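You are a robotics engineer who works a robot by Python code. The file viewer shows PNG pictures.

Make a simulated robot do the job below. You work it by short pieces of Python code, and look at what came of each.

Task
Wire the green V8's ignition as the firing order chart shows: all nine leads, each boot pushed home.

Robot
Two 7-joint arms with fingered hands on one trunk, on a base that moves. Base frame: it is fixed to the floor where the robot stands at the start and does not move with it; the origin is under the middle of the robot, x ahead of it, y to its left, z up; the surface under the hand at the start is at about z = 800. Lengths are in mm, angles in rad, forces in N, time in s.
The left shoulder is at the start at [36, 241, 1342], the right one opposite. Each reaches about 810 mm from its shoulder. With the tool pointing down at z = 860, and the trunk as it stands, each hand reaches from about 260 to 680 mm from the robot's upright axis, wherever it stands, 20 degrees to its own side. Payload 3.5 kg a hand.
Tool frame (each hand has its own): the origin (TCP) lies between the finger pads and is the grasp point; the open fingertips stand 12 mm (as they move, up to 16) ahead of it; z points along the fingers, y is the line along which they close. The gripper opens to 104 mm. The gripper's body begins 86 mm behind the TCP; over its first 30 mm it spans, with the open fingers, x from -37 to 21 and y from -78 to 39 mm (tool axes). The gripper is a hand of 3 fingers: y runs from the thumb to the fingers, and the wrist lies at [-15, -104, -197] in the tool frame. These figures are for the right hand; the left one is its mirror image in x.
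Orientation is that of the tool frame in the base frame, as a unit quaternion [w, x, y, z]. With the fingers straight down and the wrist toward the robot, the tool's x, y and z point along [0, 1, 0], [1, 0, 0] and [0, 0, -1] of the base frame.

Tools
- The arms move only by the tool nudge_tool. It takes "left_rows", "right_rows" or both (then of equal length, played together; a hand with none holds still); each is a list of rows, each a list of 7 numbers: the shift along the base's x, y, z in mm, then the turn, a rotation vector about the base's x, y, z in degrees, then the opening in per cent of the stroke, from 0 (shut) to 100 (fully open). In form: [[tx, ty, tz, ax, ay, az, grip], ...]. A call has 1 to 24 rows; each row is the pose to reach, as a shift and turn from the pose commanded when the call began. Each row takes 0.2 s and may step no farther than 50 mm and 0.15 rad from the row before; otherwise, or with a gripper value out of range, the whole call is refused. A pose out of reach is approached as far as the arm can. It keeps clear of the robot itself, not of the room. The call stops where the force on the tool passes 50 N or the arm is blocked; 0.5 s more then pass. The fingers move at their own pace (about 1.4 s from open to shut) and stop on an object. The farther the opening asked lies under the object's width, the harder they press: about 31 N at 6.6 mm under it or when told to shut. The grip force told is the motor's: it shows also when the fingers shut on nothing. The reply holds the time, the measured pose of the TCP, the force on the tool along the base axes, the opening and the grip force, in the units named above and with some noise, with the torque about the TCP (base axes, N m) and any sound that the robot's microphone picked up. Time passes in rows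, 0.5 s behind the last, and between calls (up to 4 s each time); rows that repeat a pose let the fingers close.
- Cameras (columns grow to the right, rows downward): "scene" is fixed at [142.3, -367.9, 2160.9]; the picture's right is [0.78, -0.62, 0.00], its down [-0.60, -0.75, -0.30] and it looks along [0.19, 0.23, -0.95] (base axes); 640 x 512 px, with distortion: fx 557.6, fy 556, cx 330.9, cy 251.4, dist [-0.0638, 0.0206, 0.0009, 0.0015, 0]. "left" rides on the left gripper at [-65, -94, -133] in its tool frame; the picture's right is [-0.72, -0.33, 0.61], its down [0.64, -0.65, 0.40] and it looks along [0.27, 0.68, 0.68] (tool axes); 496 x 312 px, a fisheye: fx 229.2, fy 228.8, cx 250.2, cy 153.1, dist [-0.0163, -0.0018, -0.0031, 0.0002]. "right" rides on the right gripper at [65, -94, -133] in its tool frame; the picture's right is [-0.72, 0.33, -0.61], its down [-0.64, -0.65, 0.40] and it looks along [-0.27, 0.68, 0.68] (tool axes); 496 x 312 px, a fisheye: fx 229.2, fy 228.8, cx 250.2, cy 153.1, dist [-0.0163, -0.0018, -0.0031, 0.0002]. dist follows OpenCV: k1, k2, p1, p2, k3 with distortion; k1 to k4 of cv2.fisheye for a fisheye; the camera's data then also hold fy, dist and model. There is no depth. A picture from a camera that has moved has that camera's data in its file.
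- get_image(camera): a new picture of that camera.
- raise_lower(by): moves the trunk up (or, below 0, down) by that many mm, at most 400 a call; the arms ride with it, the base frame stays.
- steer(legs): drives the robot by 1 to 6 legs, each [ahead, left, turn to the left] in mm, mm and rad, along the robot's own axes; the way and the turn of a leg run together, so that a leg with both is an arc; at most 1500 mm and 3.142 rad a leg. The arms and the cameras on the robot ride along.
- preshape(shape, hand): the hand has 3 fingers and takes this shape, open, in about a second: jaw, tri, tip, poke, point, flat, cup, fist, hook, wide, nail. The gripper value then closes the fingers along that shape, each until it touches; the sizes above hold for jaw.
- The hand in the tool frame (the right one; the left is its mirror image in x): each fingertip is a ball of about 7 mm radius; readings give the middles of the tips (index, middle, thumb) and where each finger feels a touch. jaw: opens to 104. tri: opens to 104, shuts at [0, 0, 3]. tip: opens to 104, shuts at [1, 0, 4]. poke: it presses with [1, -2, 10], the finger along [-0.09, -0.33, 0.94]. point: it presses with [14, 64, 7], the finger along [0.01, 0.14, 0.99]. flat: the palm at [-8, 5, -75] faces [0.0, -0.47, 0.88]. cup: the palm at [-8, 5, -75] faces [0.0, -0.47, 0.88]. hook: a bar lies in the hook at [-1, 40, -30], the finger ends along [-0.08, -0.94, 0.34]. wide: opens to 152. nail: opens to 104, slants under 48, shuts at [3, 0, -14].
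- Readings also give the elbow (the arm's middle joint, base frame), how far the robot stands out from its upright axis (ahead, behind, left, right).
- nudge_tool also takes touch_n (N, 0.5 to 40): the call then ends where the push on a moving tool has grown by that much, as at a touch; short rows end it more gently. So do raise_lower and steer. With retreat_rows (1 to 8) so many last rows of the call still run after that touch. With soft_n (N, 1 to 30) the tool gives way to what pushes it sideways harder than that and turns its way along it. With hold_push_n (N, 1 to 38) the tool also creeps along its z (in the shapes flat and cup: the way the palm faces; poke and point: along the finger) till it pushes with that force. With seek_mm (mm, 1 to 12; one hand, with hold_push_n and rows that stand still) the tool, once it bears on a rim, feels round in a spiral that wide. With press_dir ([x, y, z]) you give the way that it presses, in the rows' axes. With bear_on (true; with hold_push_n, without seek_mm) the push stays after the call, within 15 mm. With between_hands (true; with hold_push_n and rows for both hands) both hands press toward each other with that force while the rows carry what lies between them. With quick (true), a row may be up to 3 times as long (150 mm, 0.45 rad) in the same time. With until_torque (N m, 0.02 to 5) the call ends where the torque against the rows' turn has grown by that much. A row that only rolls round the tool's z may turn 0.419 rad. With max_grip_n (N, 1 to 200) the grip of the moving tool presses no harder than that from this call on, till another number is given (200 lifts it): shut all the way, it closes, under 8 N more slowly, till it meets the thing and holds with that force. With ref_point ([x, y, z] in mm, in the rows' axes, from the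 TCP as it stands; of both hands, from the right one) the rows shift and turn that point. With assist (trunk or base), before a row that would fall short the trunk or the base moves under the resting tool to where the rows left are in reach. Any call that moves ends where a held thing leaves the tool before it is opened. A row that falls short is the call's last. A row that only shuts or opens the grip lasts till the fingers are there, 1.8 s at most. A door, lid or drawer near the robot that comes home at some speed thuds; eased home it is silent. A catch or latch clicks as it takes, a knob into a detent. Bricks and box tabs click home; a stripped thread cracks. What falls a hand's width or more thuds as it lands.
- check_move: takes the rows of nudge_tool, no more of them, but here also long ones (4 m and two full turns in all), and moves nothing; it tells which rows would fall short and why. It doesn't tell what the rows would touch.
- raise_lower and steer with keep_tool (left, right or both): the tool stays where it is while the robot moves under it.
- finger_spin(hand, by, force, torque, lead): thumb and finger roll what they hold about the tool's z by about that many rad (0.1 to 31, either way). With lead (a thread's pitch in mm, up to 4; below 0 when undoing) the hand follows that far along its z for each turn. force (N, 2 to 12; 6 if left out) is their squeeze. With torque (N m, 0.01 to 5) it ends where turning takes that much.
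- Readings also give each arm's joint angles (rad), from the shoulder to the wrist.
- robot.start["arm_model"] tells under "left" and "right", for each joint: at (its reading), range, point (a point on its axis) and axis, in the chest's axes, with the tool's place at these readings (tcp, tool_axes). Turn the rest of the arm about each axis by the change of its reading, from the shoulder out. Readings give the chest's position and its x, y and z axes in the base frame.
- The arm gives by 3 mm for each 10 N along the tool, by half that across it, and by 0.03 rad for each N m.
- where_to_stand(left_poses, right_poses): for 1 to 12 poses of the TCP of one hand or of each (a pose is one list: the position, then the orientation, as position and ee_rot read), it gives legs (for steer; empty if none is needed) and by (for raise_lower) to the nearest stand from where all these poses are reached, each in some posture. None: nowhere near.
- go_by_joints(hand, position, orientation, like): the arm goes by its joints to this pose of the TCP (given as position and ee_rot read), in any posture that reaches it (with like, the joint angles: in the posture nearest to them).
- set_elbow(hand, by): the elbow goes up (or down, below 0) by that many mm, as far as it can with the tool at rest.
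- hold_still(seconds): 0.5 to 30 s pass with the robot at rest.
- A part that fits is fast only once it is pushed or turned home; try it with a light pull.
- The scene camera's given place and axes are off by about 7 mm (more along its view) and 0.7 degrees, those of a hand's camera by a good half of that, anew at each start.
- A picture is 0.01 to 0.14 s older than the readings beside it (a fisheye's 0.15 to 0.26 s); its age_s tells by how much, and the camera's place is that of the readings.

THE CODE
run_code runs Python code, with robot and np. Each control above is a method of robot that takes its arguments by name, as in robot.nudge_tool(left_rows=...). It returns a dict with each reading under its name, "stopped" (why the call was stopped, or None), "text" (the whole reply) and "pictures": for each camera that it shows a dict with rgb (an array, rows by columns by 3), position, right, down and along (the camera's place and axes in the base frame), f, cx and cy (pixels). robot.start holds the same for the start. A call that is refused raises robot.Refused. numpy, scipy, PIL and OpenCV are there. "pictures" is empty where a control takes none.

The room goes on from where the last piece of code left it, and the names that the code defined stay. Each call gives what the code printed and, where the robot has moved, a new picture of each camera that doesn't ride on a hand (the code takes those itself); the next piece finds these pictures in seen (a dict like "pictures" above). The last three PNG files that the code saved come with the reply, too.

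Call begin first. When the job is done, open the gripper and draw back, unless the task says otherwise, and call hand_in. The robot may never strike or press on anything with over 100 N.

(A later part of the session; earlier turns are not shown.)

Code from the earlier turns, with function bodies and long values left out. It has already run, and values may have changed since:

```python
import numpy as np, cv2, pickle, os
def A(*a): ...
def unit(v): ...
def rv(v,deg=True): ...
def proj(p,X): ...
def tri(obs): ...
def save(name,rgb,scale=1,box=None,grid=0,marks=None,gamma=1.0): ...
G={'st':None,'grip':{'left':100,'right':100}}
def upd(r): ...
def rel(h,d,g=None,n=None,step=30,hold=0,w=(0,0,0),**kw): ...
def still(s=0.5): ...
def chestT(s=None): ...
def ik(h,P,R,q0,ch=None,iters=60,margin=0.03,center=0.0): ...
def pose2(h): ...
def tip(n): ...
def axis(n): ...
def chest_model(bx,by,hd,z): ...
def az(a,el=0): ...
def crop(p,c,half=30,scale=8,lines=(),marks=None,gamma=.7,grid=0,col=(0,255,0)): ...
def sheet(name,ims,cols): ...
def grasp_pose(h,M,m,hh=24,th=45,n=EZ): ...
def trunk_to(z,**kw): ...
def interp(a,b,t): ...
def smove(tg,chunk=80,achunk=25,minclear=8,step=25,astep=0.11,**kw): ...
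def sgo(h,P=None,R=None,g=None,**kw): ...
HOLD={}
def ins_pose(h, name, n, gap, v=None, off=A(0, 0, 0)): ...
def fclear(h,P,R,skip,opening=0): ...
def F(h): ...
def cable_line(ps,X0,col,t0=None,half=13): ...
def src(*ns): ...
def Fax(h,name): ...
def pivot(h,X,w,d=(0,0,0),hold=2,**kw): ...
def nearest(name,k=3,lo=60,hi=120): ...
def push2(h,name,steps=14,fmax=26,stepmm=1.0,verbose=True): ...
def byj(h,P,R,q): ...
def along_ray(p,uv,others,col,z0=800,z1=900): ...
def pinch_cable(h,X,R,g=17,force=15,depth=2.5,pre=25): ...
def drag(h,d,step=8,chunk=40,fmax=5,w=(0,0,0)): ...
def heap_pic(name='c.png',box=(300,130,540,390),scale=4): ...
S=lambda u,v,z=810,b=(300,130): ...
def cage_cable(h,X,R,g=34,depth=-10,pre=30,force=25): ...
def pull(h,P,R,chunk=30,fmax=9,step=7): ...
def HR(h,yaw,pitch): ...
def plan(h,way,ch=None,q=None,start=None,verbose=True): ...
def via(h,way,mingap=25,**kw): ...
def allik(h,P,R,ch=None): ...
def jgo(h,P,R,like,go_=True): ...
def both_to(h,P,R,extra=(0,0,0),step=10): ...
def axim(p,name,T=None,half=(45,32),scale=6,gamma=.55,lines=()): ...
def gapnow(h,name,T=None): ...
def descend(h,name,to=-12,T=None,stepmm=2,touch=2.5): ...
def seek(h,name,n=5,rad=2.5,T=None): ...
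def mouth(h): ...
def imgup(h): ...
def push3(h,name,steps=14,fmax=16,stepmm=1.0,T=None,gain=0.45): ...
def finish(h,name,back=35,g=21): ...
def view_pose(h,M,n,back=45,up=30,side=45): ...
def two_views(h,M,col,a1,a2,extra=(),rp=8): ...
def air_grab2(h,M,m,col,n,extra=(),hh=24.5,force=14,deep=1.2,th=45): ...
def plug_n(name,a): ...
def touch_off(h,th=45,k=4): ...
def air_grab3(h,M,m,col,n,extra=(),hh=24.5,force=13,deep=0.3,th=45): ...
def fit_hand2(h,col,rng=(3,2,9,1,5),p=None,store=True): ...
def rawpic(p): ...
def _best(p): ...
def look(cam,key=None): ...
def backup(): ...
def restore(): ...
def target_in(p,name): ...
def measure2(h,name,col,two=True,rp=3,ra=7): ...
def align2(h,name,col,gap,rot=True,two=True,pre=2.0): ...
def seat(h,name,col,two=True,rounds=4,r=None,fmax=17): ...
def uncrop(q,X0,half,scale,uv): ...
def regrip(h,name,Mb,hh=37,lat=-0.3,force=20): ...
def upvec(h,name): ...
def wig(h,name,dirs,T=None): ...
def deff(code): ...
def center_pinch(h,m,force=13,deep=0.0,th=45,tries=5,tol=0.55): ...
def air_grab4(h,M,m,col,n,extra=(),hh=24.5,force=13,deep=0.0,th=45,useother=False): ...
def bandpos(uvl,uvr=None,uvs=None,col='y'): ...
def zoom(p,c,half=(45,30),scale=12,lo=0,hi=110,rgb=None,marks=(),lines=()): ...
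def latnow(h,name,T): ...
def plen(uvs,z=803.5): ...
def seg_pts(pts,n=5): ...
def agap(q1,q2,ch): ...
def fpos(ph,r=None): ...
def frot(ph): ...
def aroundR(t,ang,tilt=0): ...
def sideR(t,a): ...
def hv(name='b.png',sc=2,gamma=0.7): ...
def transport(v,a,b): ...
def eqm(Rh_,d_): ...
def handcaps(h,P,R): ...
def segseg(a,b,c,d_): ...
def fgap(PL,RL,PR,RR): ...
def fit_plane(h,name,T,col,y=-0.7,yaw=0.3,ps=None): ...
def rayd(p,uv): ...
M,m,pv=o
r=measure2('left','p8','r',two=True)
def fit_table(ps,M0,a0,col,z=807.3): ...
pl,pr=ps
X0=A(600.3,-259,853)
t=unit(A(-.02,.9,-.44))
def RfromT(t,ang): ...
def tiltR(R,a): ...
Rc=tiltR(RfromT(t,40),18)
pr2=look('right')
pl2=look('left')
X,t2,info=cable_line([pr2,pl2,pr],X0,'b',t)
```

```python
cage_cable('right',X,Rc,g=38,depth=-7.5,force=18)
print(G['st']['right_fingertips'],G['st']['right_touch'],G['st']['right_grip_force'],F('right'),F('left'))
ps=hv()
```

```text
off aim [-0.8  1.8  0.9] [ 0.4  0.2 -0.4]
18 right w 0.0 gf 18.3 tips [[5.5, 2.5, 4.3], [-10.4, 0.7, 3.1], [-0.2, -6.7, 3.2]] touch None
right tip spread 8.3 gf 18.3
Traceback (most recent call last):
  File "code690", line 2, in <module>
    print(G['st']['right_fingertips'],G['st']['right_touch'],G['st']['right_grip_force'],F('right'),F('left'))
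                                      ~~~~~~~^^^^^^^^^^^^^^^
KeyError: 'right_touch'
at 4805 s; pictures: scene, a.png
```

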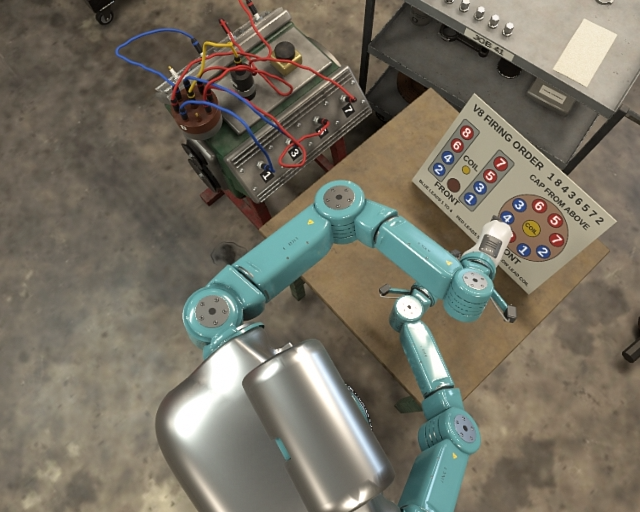

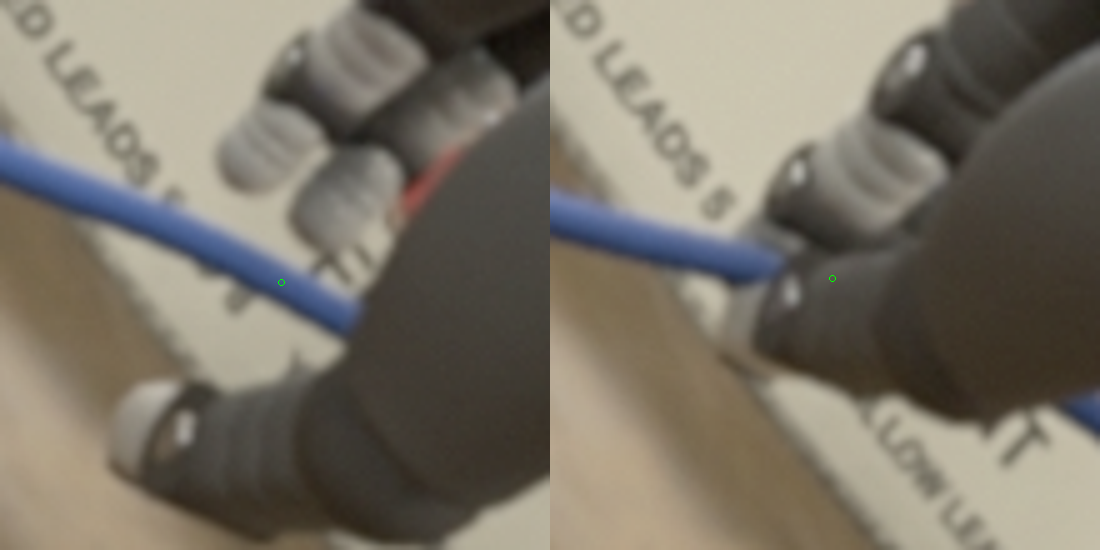

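```python
print([k for k in G['st'] if 'right' in k]); 
p0=look('right')
rel('right',-t*15+A(0,0,6),step=5,hold=2); still(0.5)
p1=look('right'); pl=look('left')
print(G['st'].get('right_touch'),G['st']['right_fingertips'],F('right'))
sheet('a.png',[np.array(save(None,q['rgb'],3,box=(60,100,360,290),gamma=.8,grid=20)) for q in (p0,p1)],1)
save('b.png',pl['rgb'],5,box=(290,200,440,312),gamma=.8)
```

```text
['right_position', 'right_ee_rot', 'right_contact_force', 'right_mean force', 'right_wrist_torque', 'right_grip_width', 'right_grip_force', 'right_shape', 'right_fingertips', 'right_joint angles', 'right_elbow']
None [[5.5, 2.5, 4.3], [-10.2, 0.0, 4.1], [-0.8, -5.8, 4.3]] [ 0.23  0.05 -0.24]
at 4806 s; pictures: scene, a.png, b.png
```

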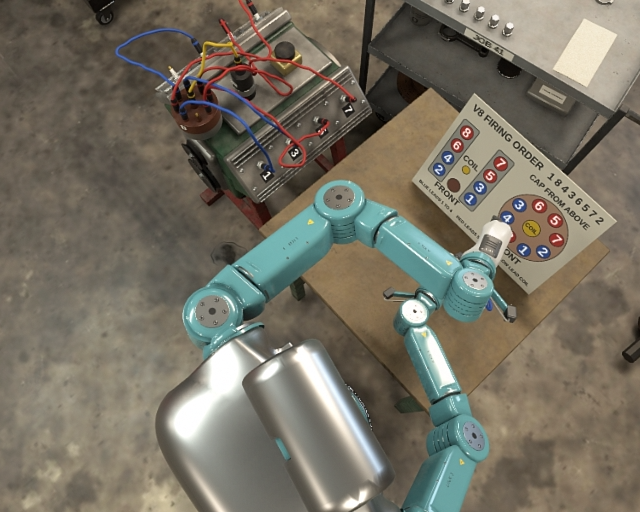

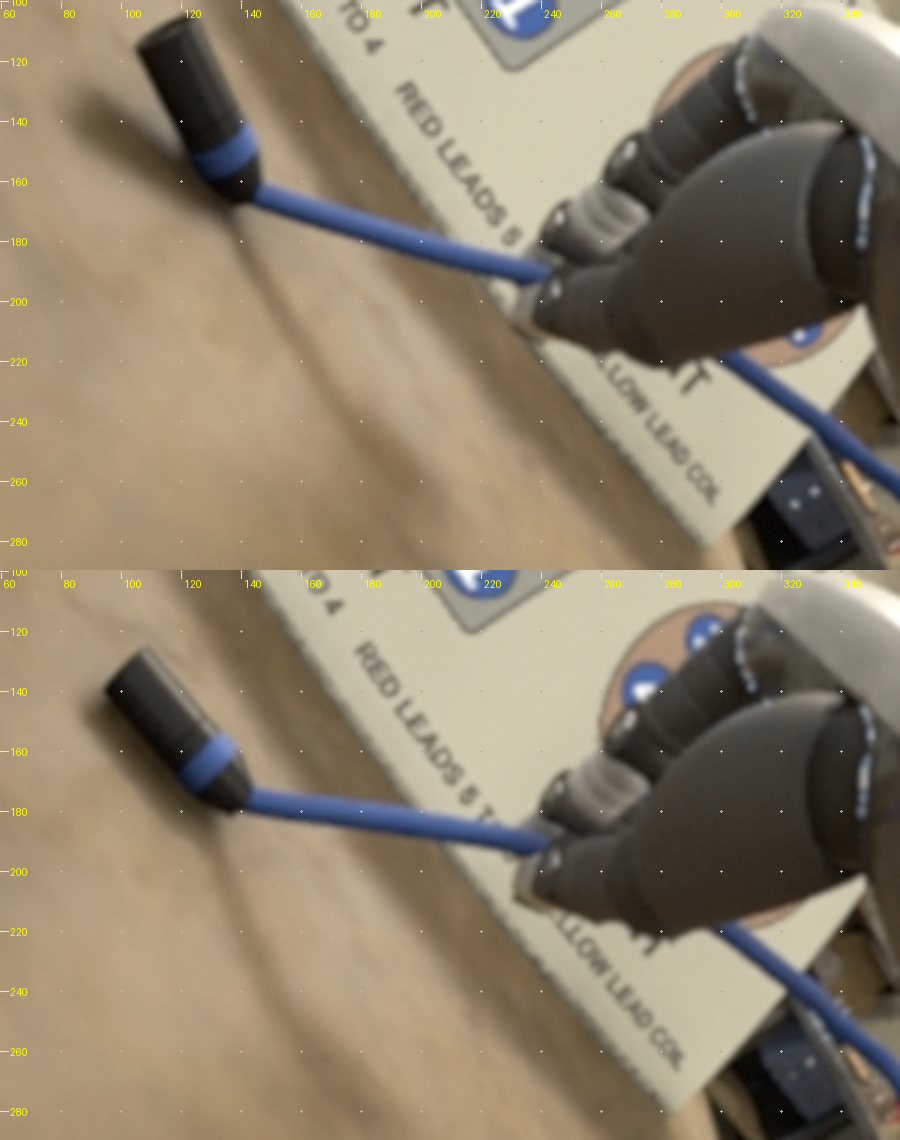

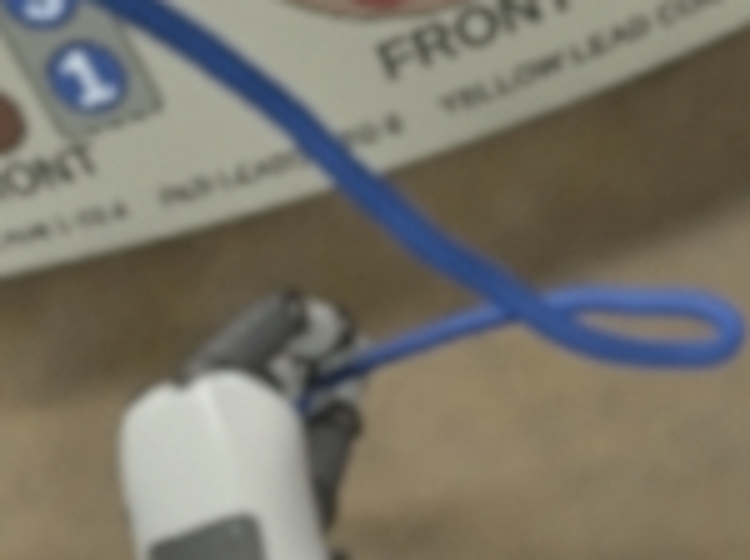

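```python
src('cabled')
s8=pv[0]['st']; print({k:s8[k] for k in s8 if k in('right_fingertips','right_touch','right_grip_force','right_grip_width')})
s8=r['ps'][0]['st']; print({k:s8[k] for k in s8 if k in('right_fingertips','right_touch','right_grip_force','right_grip_width')})
sheet('a.png',[crop(r['ps'][1],(245,185),40,7),crop(p1,(245,185),40,7)],2)
```

```text
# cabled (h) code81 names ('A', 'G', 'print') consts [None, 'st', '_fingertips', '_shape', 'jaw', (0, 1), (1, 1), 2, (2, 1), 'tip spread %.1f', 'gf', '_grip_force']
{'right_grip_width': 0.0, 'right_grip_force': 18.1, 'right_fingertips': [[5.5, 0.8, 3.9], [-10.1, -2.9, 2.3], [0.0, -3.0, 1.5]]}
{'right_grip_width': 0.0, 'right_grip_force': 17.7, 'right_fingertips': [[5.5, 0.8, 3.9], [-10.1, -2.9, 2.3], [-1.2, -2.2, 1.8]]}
at 4806 s; pictures: a.png
```

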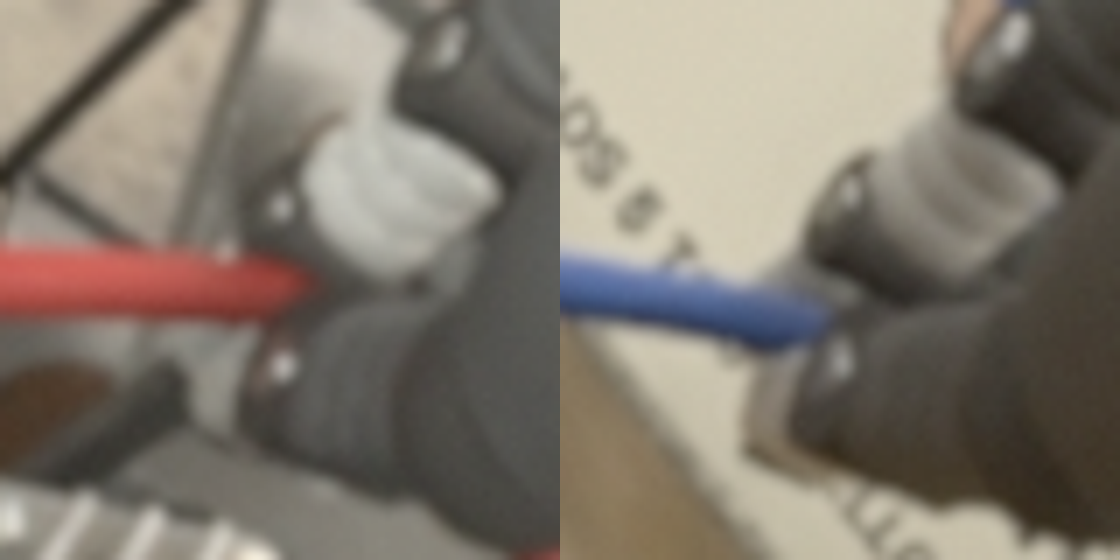

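```python
Pl_,Rl_=A(610,-290,1215),HR('left',-5,35)
Pr_,Rr_=A(500,-330,1060),HR('right',12,40)
print(plan('left',[(Pl_,Rl_)]) is not None, plan('right',[(Pr_,Rr_)],verbose=True) is not None)
ch=chestT(); ql=A(G['st']['left_joint angles']); qr=A(G['st']['right_joint angles'])
sl,sr=pose2('left'),pose2('right')
for f in np.linspace(0,1,7)[1:]:
    a=interp(sl,(Pl_,Rl_),f); b_=interp(sr,(Pr_,Rr_),f)
    ql,e1,_=ik('left',*a,ql,ch); qr,e2,_=ik('right',*b_,qr,ch); print(round(f,2),round(e1),round(e2),agap(ql,qr,ch),ql.round(1),qr.round(1))
```

```text
left path: margin 0.23 clear 305 armgap 206 [ 1.7  0.5 -1.3  2.   0.5 -1.5  1.3]
right path: margin 0.34 clear 111 armgap 26 [ 0.8  0.2 -1.1  2.2 -0.4 -1.5  1. ]
True True
0.17 0 0 (177, 'wrist', 'wrist') [ 1.5  0.2 -1.3  1.8  0.4 -2.   1.5] [ 0.9  0.  -1.5  1.4 -0.5 -1.2  1.4]
0.33 0 0 (161, 'wrist', 'wrist') [ 1.5  0.3 -1.3  1.8  0.4 -1.9  1.4] [ 0.9  0.1 -1.5  1.6 -0.4 -1.2  1.3]
0.5 0 0 (146, 'wrist', 'wrist') [ 1.6  0.4 -1.2  1.9  0.4 -1.8  1.4] [ 0.9  0.2 -1.4  1.7 -0.4 -1.3  1.3]
0.67 0 0 (128, 'cam', 'wrist') [ 1.6  0.4 -1.2  1.9  0.4 -1.7  1.3] [ 0.9  0.2 -1.4  1.9 -0.4 -1.4  1.2]
0.83 0 0 (107, 'cam', 'wrist') [ 1.6  0.5 -1.2  2.   0.4 -1.6  1.3] [ 1.   0.2 -1.4  2.  -0.4 -1.5  1.2]
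1.0 0 0 (84, 'cam', 'palm') [ 1.6  0.5 -1.2  2.   0.4 -1.5  1.2] [ 1.   0.3 -1.3  2.2 -0.3 -1.6  1.2]
at 4806 s; pictures: none, as the robot has not moved
```

```python
for f in np.linspace(0,1,6)[1:]:
    a=interp(sl,(Pl_,Rl_),f); b_=interp(sr,(Pr_,Rr_),f)
    ok=smove({'left':(*a,None),'right':(*b_,None)},step=12)
    print(ok,F('left'),F('right'),G['st']['left_grip_width'])
    if not ok: break
still(1.0); ps=hv()
```

```text
True [-0.6  0.1 -0.6] [-0.2 -0.5 -0.8] 11.4
True [ 0.2  0.  -0.1] [-0.2  0.1  0.2] 12.4
True [-0.8 -0.1  0.6] [0.5 0.6 0.6] 11.9
True [ 0.9 -0.9 -1. ] [-0.5  0.6  0. ] 11.9
True [-1.4 -0.5  1.1] [ 0.1 -0.2 -1.6] 11.2
at 4816 s; pictures: scene, b.png
```

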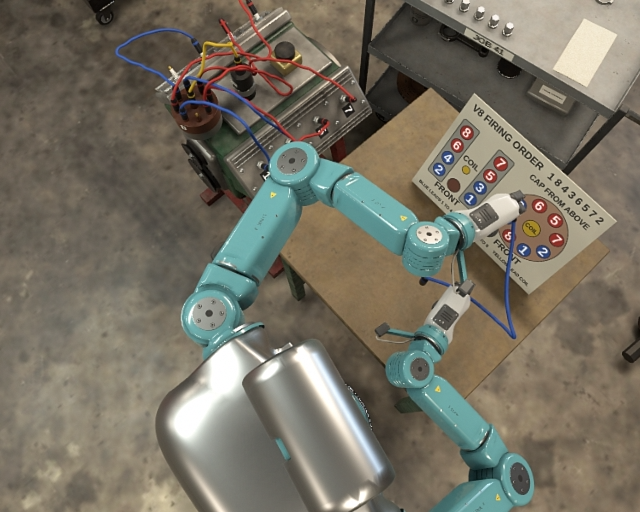

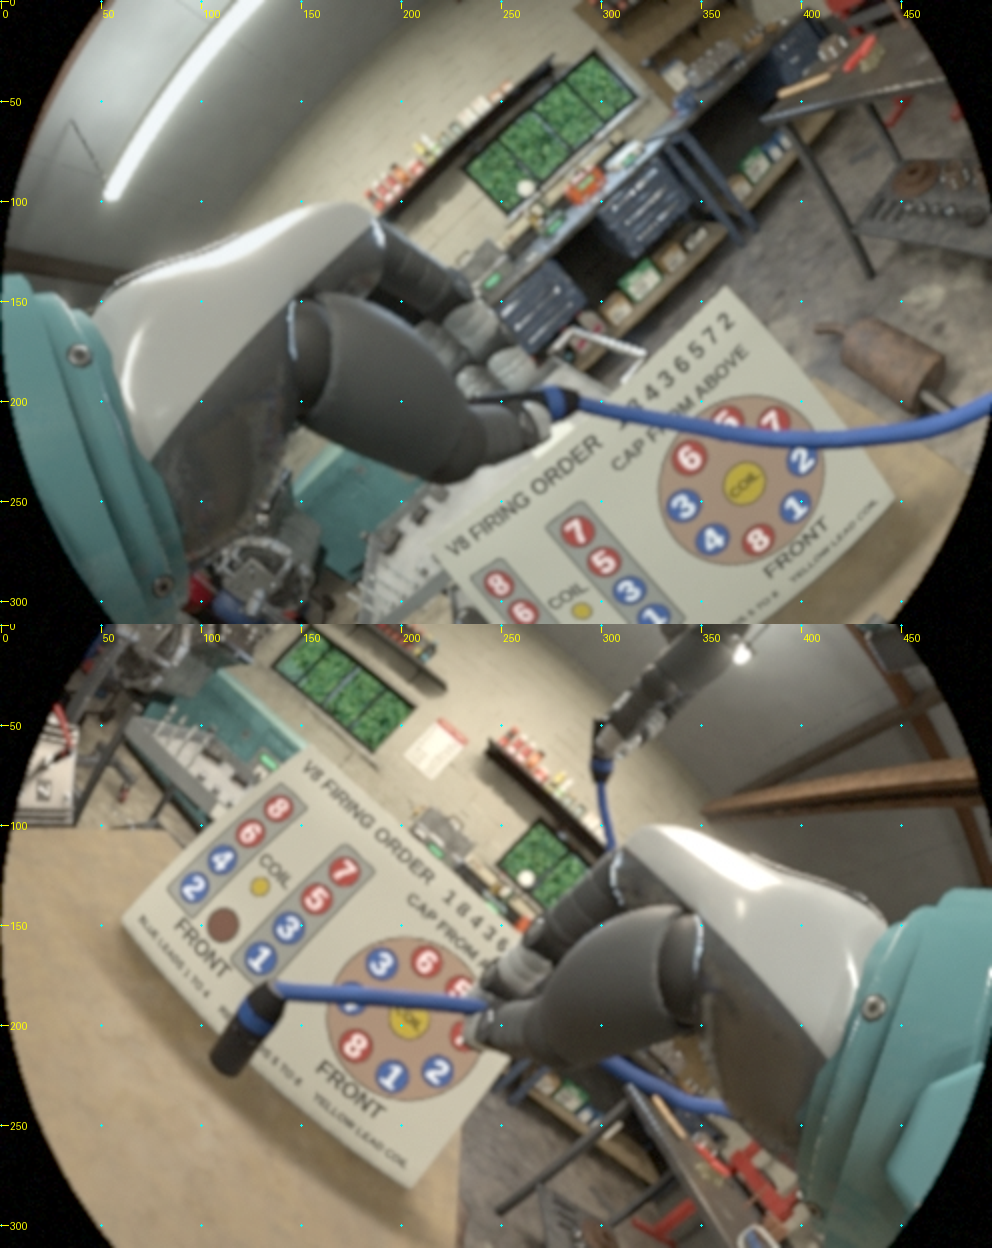

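```python
rel('left',(12,-12,-22),step=6,hold=1); print(F('left'),agap(A(G['st']['left_joint angles']),A(G['st']['right_joint angles']),chestT()))
rel('left',(0,0,0),g=40,hold=6,max_grip_n=200)
rel('left',(-10,90,30),step=20)
still(2.0); ps=hv()
```

```text
[ 0.6 -0.1  0.7] (64, 'cam', 'palm')
at 4824 s; pictures: scene, b.png
```

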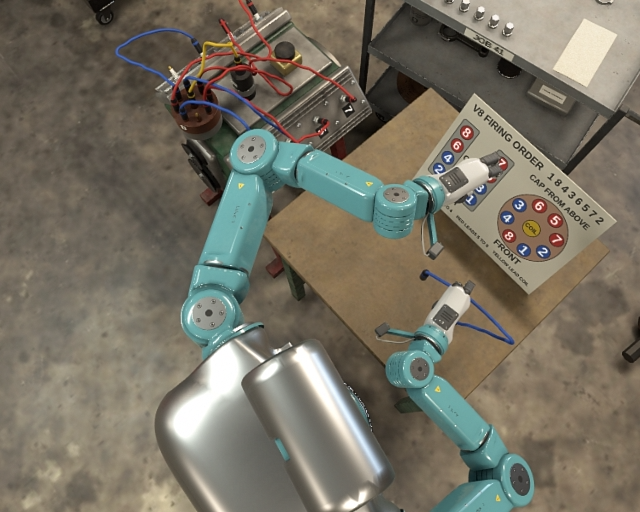

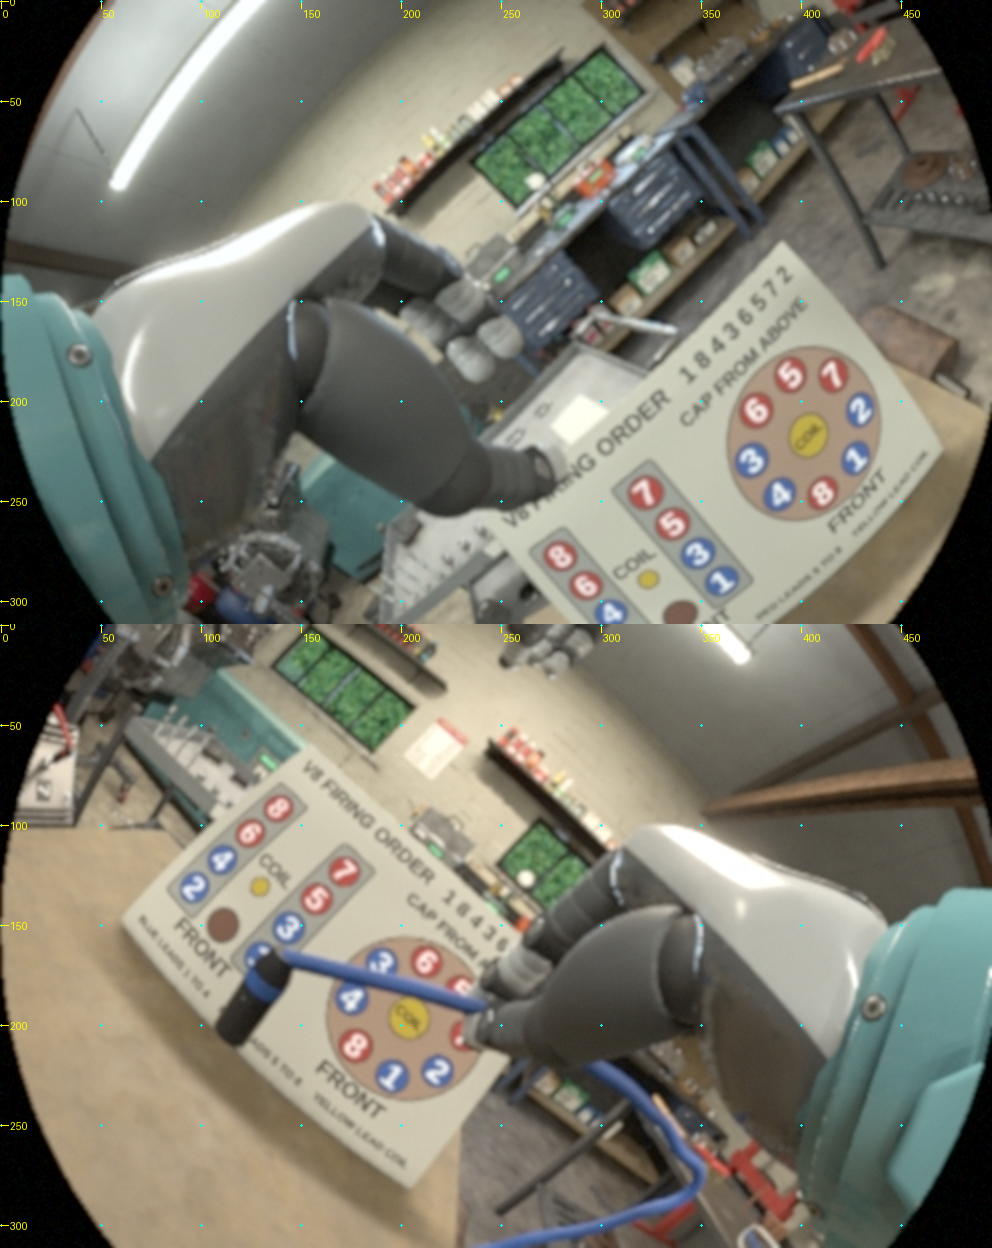

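```python
rel('left',(-30,90,0),step=25)
upd(robot.preshape(shape='tip',hand='left')); G['grip']['left']=30
rel('left',(0,0,0),g=30,hold=2)
HOLD['left']=A(27.5,0,48,-0.5,0)
print(tip('c2'),axis('c2'),[ (k,tip(k).round()) for k in ('c1','c7','c8','c0','c4')])
for a in (240,245,250,255,260,265):
    P,R=ins_pose('left','c2',az(a),-10); print(a,fclear('left',P,R,'c2'),fclear('left',P,R,'c2',3))
P,R=ins_pose('left','c2',az(252),5)
for bx in (-120,-60,0):
  for by in (0,70,140):
    for z in (1300,1400):
        ch=chest_model(bx,by,0,z)
        s=allik('left',P,R,ch)
        print(bx,by,z,s[0] if s else None)
```

```text
[324.06 395.48 968.8 ] [0. 0. 1.] [('c1', array([299., 417., 969.])), ('c7', array([357., 398., 969.])), ('c8', array([297., 450., 969.])), ('c0', array([338., 436., 977.])), ('c4', array([319., 475., 969.]))]
240 (-1.3, 'c1') (-3.0, 'c1')
245 (0.4, 'c1') (-0.9, 'c1')
250 (2.0, 'c1') (-0.7, 'c1')
255 (2.3, 'c1') (-0.1, 'c1')
260 (2.8, 'c1') (0.7, 'c7')
265 (1.8, 'c7') (-0.4, 'c7')
-120 0 1300 (array([ 0.84,  1.22, -1.27,  2.25,  0.06, -1.41,  0.62]), 0.27, 81, 159)
-120 0 1400 (array([ 0.63,  1.05, -1.3 ,  1.94, -0.16, -1.25,  0.73]), 0.57, 81, 195)
-120 70 1300 (array([ 0.9 ,  1.  , -1.33,  2.26,  0.02, -1.65,  0.61]), 0.25, 81, 90)
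-120 70 1400 (array([ 0.65,  0.87, -1.32,  1.96, -0.19, -1.44,  0.69]), 0.55, 81, 138)
-120 140 1300 (array([ 0.17,  0.19, -0.45,  2.22, -0.57, -1.56, -0.29]), 0.3, 81, 22)
-120 140 1400 (array([ 0.1 ,  0.3 , -0.57,  1.92, -0.59, -1.32,  0.04]), 0.6, 81, 90)
-60 0 1300 (array([ 0.71,  1.34, -1.28,  2.44, -0.05, -1.47,  0.71]), 0.08, 81, 161)
-60 0 1400 (array([ 0.5 ,  1.15, -1.3 ,  2.12, -0.27, -1.34,  0.81]), 0.39, 81, 194)
-60 70 1300 (array([ 0.74,  1.07, -1.31,  2.46, -0.09, -1.76,  0.64]), 0.06, 81, 92)
-60 70 1400 (array([ 0.5 ,  0.94, -1.3 ,  2.14, -0.3 , -1.54,  0.72]), 0.38, 81, 136)
-60 140 1300 (array([-0.04,  0.16, -0.46,  2.41, -0.68, -1.54, -0.35]), 0.11, 81, 26)
-60 140 1400 (array([-0.09,  0.32, -0.56,  2.09, -0.69, -1.34,  0.04]), 0.42, 81, 90)
0 0 1300 None
0 0 1400 (array([ 0.34,  1.24, -1.32,  2.26, -0.4 , -1.42,  0.9 ]), 0.25, 81, 206)
0 70 1300 None
0 70 1400 (array([ 0.31,  1.  , -1.27,  2.28, -0.45, -1.61,  0.74]), 0.23, 81, 152)
0 140 1300 None
0 140 1400 (array([ 0.21,  0.71, -1.17,  2.23, -0.57, -1.73,  0.54]), 0.28, 81, 110)
at 4829 s; pictures: scene
```

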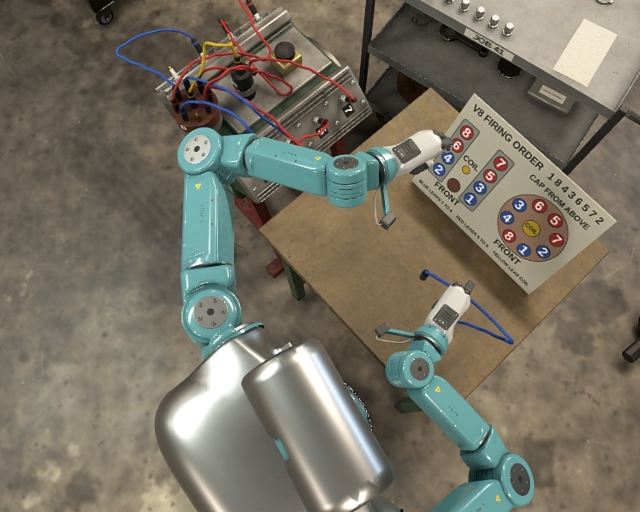

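```python
trunk_to(1400)
print(pose2('left')[0],pose2('right')[0],G['st']['left_joint angles'],G['st']['right_joint angles'])
n2=az(258)
P,R=ins_pose('left','c2',n2,10)
ch=chest_model(-100,50,0,1400)
ql,_,_=ik('left',P,R,A(.65,.87,-1.32,1.96,-.19,-1.44,.69),ch)
for yaw,pit in ((55,55),(70,55),(80,55),(70,70),(70,40)):
  for Ph in (A(300,400,1320),A(330,390,1320)):
    qr,e1,_=ik('right',Ph,HR('right',yaw,pit),G['st']['right_joint angles'],ch,center=.3)
    print(yaw,pit,Ph,round(e1),qr.round(2),agap(ql,qr,ch))
```

```text
[ 583.19 -121.58 1381.81] [ 501.   -330.19 1216.45] [1.124, 0.867, -0.653, 2.08, 0.592, -1.323, 0.78] [0.426, -0.017, -0.838, 2.082, -0.494, -1.264, 0.623]
55 55 [ 300.  400. 1320.] 0 [ 1.26 -0.32 -1.46  1.42 -0.22 -0.74  1.37] (81, 'fore', 'cam')
55 55 [ 330.  390. 1320.] 0 [ 1.27 -0.29 -1.43  1.37 -0.21 -0.65  1.35] (85, 'fore', 'cam')
70 55 [ 300.  400. 1320.] 0 [ 1.22 -0.26 -1.35  1.34  0.09 -0.34  1.01] (93, 'fore', 'cam')
70 55 [ 330.  390. 1320.] 0 [ 1.23 -0.24 -1.31  1.27  0.26 -0.25  0.84] (98, 'fore', 'cam')
80 55 [ 300.  400. 1320.] 0 [ 1.34 -0.24 -1.43  1.22  0.89 -0.07  0.37] (100, 'fore', 'cam')
80 55 [ 330.  390. 1320.] 0 [ 1.48 -0.23 -1.59  1.11  0.87  0.1   0.59] (107, 'fore', 'cam')
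70 70 [ 300.  400. 1320.] 0 [ 0.85 -0.34 -1.1   1.28 -0.28 -0.05  0.89] (48, 'fore', 'cam')
70 70 [ 330.  390. 1320.] 0 [ 0.91 -0.32 -1.09  1.2  -0.02  0.02  0.69] (51, 'fore', 'cam')
70 40 [ 300.  400. 1320.] 0 [ 1.5  -0.29 -1.45  1.27  0.67 -0.47  0.79] (132, 'fore', 'cam')
70 40 [ 330.  390. 1320.] 0 [ 1.5  -0.28 -1.44  1.19  0.84 -0.41  0.6 ] (139, 'fore', 'cam')
at 4831 s; pictures: scene
```

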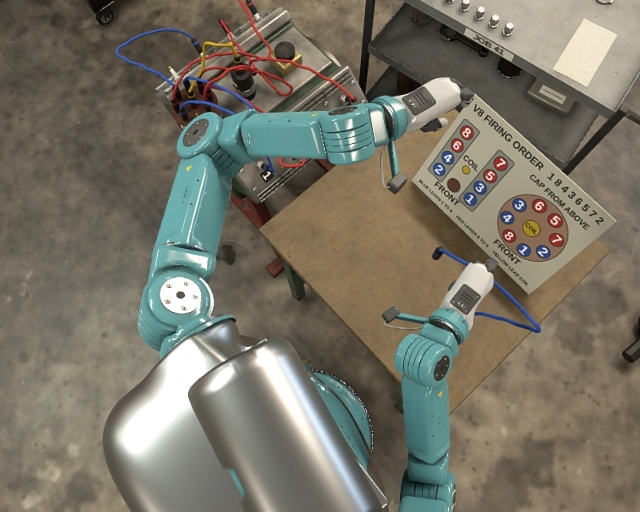

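```python
Pg,Rg=grasp_pose('left',A(440,20,1080),A(0,0,-1.),hh=27,th=47,n=az(195)); print(Pg,Rg)
via('left',[(A(520,20,1250),HR('left',0,35)),(Pg,Rg)])
via('right',[(A(545,-250,1290),HR('right',35,45)),(A(560,-150,1310),HR('right',55,45))],step=12)
still(2.0); ps=hv()
print(G['st']['left_joint angles'],G['st']['right_joint angles'])
```

```text
[ 437.53   19.34 1109.39] [[ 0.66  0.26  0.71]
 [ 0.18 -0.97  0.19]
 [ 0.73  0.   -0.68]]
left path: margin 0.29 clear 338 armgap 173 [ 0.3  1.7 -0.9  2.1 -0.9 -0.   1.2]
right path: margin 0.38 clear 330 armgap 231 [ 1.2 -0.  -1.1  1.4  0.6 -0.6  0.4]
[0.298, 1.688, -0.894, 2.112, -0.86, -0.017, 1.141] [1.175, -0.026, -1.073, 1.4, 0.578, -0.569, 0.421]
at 4853 s; pictures: scene, b.png
```

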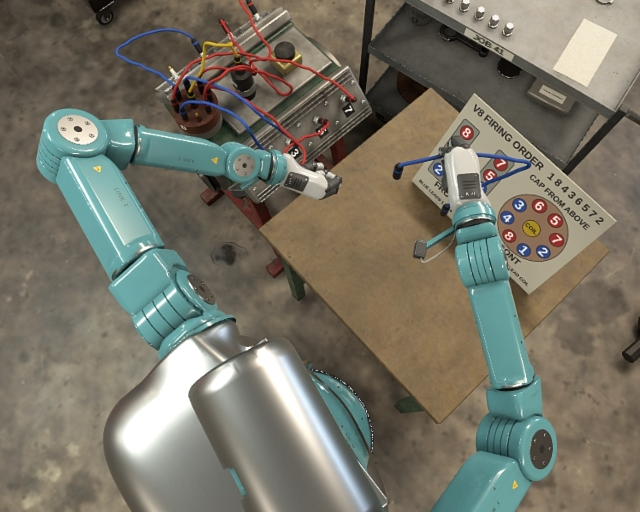

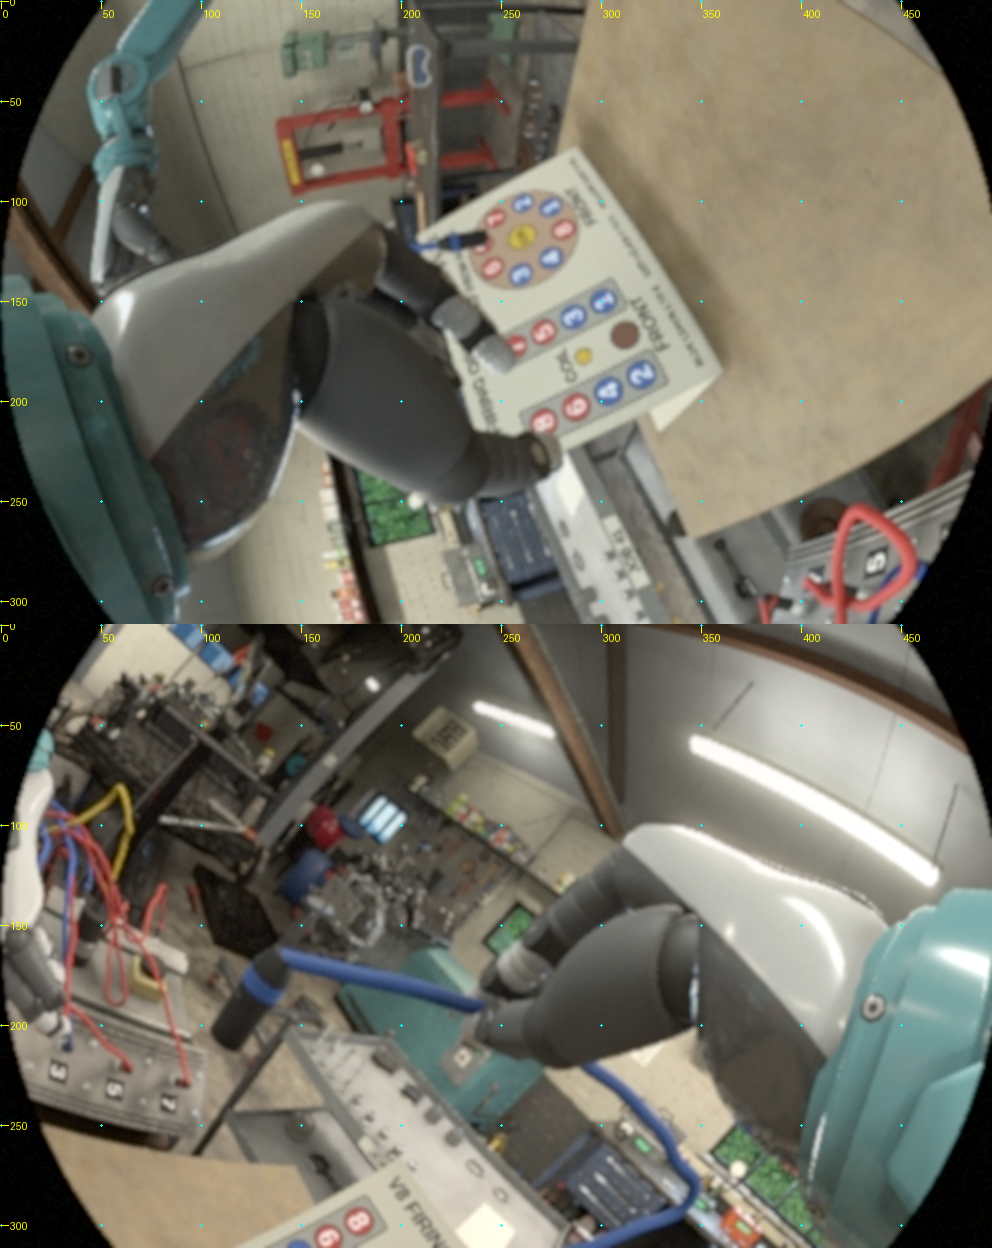

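```python
sc=look('scene'); pl,pr=ps
sheet('a.png',[crop(pl,(226,120),30,8,grid=10),crop(sc,(450,200),30,8,grid=10)],2)
print(tri([(pl,(226,120)),(sc,(444,208))]))
print(tri([(pr,(347,285)),(sc,(529,164))]))
```

```text
(array([ 587.34, -182.32, 1074.89]), array([[-0.  ,  0.02],
       [-0.  ,  0.02]]))
(array([ 663.19, -251.41, 1300.69]), array([[-0.17, -0.23],
       [ 0.25,  0.35]]))
at 4853 s; pictures: a.png
```

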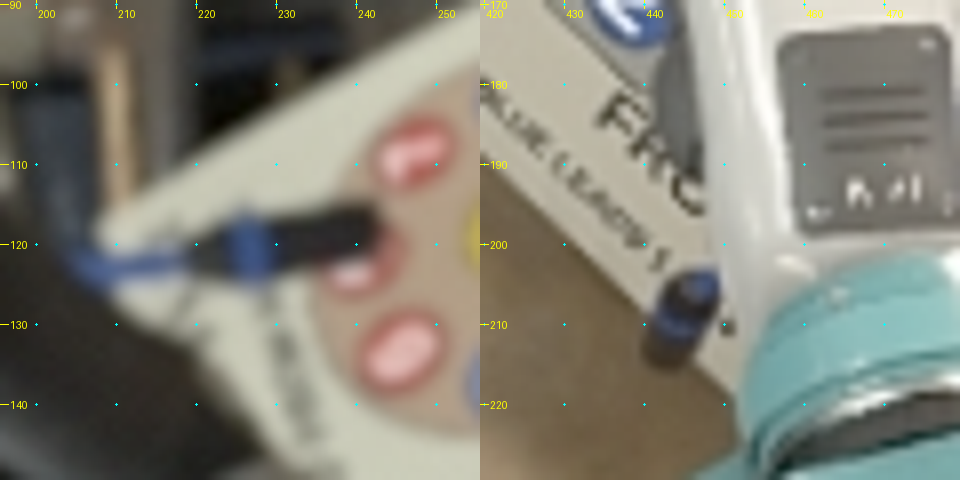

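```python
sgo('left',A(440,40,1100),None,step=15)
rel('right',(-20,90,0),step=8,hold=2)
Mq=A(567,-92,1075-29.5)
for a in (205,245):
    P,R=grasp_pose('left',Mq,A(0,0,-1.),hh=27,th=47,n=az(a))
    q,e,_=ik('left',P,R,G['st']['left_joint angles'],center=.3); print(a,q.round(2),round(e),agap(q,A(G['st']['right_joint angles']),chestT()))
o=close_views('left',Mq,'b',205,245,wait=3)
```

```text
205 [ 0.94  1.05 -1.34  1.86  0.34 -0.55 -0.05] 0 (80, 'fore', 'cam')
245 [ 0.64  0.59 -0.88  1.81 -0.09 -1.37  0.17] 0 (47, 'fore', 'cam')
left path: margin 0.05 clear 327 armgap 46 [-1.1  2.3  0.4  2.1 -0.2 -0.7  1.2]
left path fails in leg 0 [ 533. -134. 1109.] [-1.13  2.55  0.58  2.1   0.29 -1.01  1.23]
Traceback (most recent call last):
  File "code700", line 7, in <module>
    o=close_views('left',Mq,'b',205,245,wait=3)
Halt: no path
at 4866 s; pictures: scene
```

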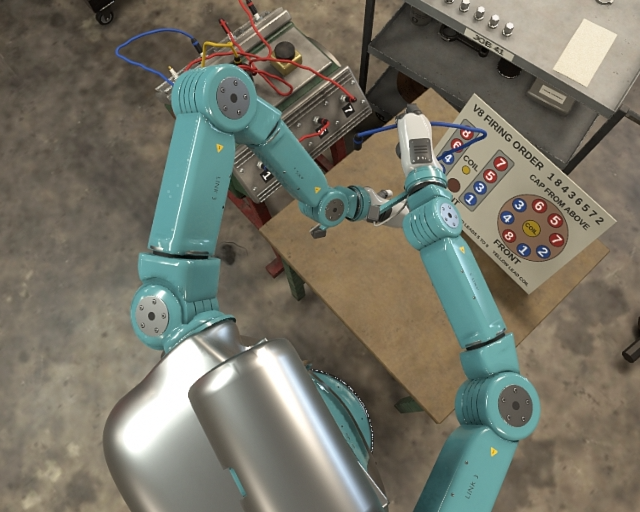

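```python
print(G['st']['left_joint angles'],G['st']['left_elbow'],pose2('left')[0])
still(1.0); pa=look('left')
for i in range(3):
    o=upd(robot.set_elbow(hand='left',by=-100)); print(o['stopped'],G['st']['left_joint angles'],G['st']['left_elbow'],agap(A(G['st']['left_joint angles']),A(G['st']['right_joint angles']),chestT()))
    if G['st']['left_joint angles'][1]<1.2: break
save('a.png',pa['rgb'],2,gamma=.8,grid=50)
```

```text
[-1.056, 2.417, 0.346, 2.138, -0.284, -0.712, 1.299] [273.5, 71.9, 1484.7] [ 513.36 -115.49 1109.09]
None [-1.131, 2.292, 0.487, 2.138, -0.18, -0.677, 1.073] [261.5, 97.0, 1457.7] (47, 'wrist', 'cam')
None [-1.148, 2.272, 0.513, 2.14, -0.161, -0.674, 1.037] [255.2, 98.6, 1454.9] (48, 'fore', 'cam')
None [-1.148, 2.272, 0.513, 2.14, -0.162, -0.674, 1.037] [255.2, 98.6, 1454.9] (48, 'fore', 'cam')
at 4869 s; pictures: scene, a.png
```

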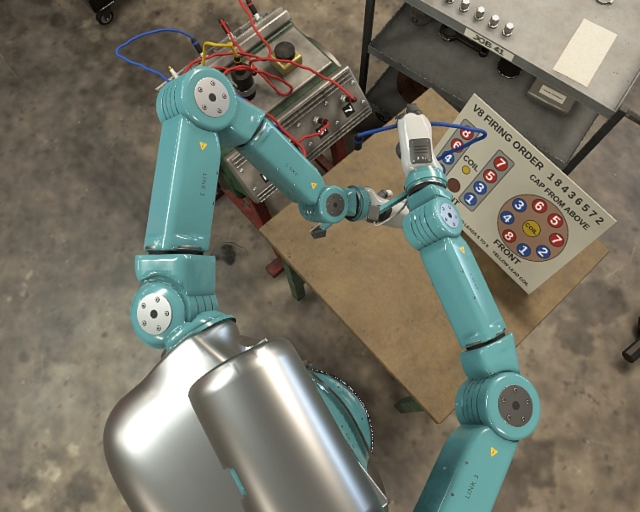

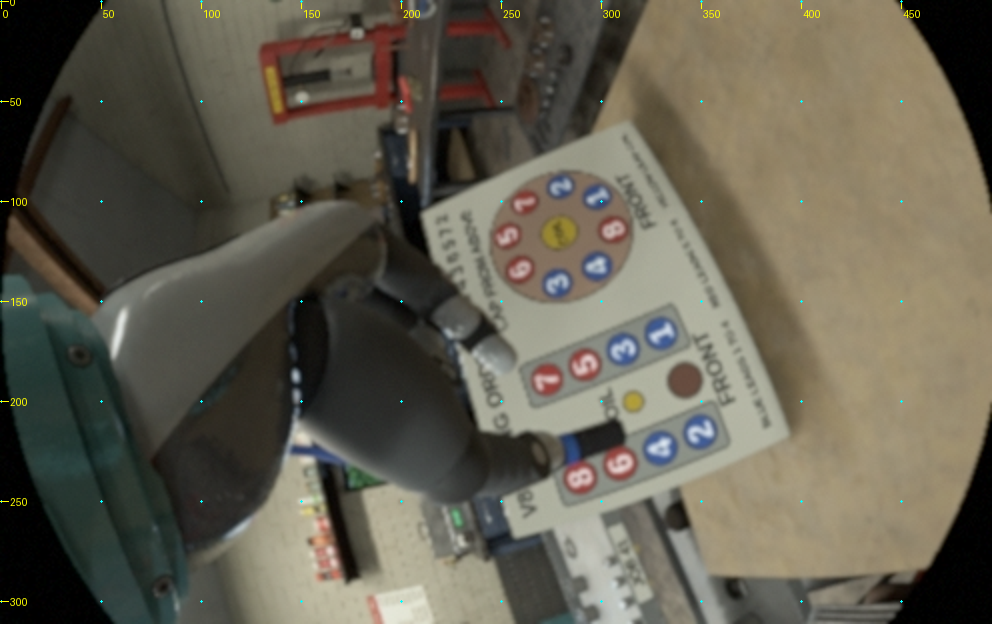

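```python
Pl_,Rl_=pose2('left')
via('left',[(A(490,30,1130),Rl_)])
print(G['st']['left_joint angles'])
Pn,Rn=A(500,20,1130),Rl_
for s in allik('left',Pn,Rn): print(s)
jgo('left',Pn,Rn,A(0.9,1.05,-1.3,2.1,0.3,-0.6,0.),go_=False)
```

```text
left path: margin 0.12 clear 338 armgap 70 [-0.6  1.9 -0.   2.  -0.4 -0.2  1. ]
[-0.583, 1.843, 0.012, 2.054, -0.286, -0.204, 0.869]
(array([ 0.89,  1.5 , -1.25,  2.04,  0.78, -0.32, -0.39]), 0.48, 354, 143)
(array([-0.07,  1.24, -0.1 ,  2.04,  1.02, -0.57, -0.85]), 0.48, 354, 143)
(array([ 1.24,  1.5 , -1.62,  2.04,  0.74, -0.3 , -0.33]), 0.48, 354, 143)
(array([ 0.51,  1.48, -0.85,  2.04, -2.3 ,  0.35,  2.67]), 0.33, 354, 143)
left joint path clear 346 armgap 143 tcp box [ 482.   20. 1129.] [ 500.   85. 1141.]
at 4872 s; pictures: scene
```

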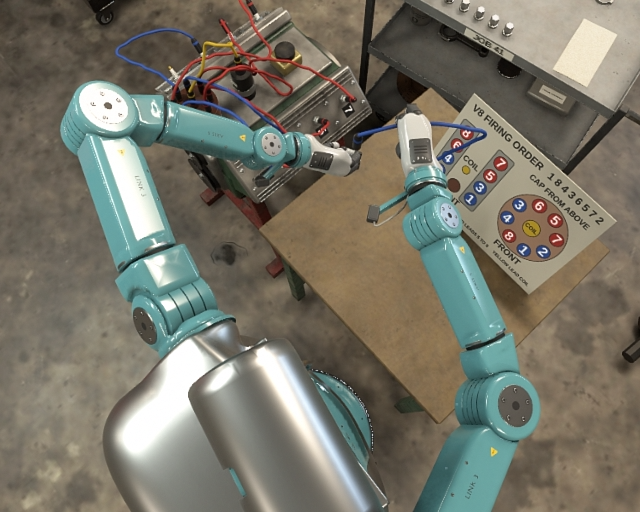

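```python
Pn=A(490,-30,1110)
q,e,_=ik('left',Pn,Rn,A(0.5,1.0,-0.8,2.1,0.7,-0.7,-0.5)); print(q,e)
jgo('left',Pn,Rn,q)
print(G['st']['left_joint angles'],G['st']['left_elbow'])
```

```text
[ 0.28  1.33 -0.63  2.13  0.57 -0.52 -0.32] 0.007159579263870591
left joint path clear 335 armgap 113 tcp box [ 485.  -30. 1110.] [ 491.   59. 1137.]
[0.271, 1.311, -0.616, 2.133, 0.571, -0.538, -0.33]
[0.271, 1.311, -0.616, 2.133, 0.571, -0.538, -0.33] [102.4, 167.2, 1310.9]
at 4875 s; pictures: scene
```

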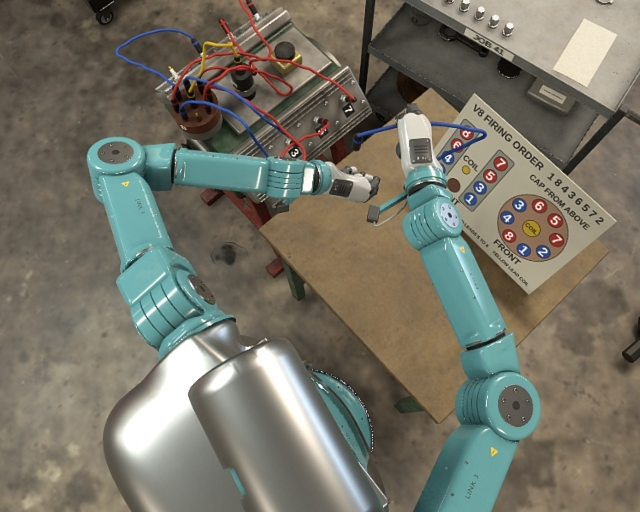

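```python
via('right',[(pose2('right')[0],HR('right',55,33))],step=10,astep=0.04)
still(3.0); pa=look('left'); sc=look('scene')
sheet('a.png',[np.array(save(None,pa['rgb'],2,gamma=.8,grid=50)),crop(sc,(410,170),50,6,grid=10)],2)
print(proj(pa,Mq+A(0,0,29.5)),proj(sc,Mq+A(0,0,29.5)),G['st']['right_joint angles'])
```

```text
right path: margin 0.09 clear 423 armgap 129 [ 1.6 -0.3 -1.5  1.   0.9 -0.5  0.7]
[[254.29 153.11]] [[408.52 182.47]] [1.642, -0.304, -1.562, 0.974, 0.942, -0.475, 0.721]
at 4882 s; pictures: scene, a.png
```

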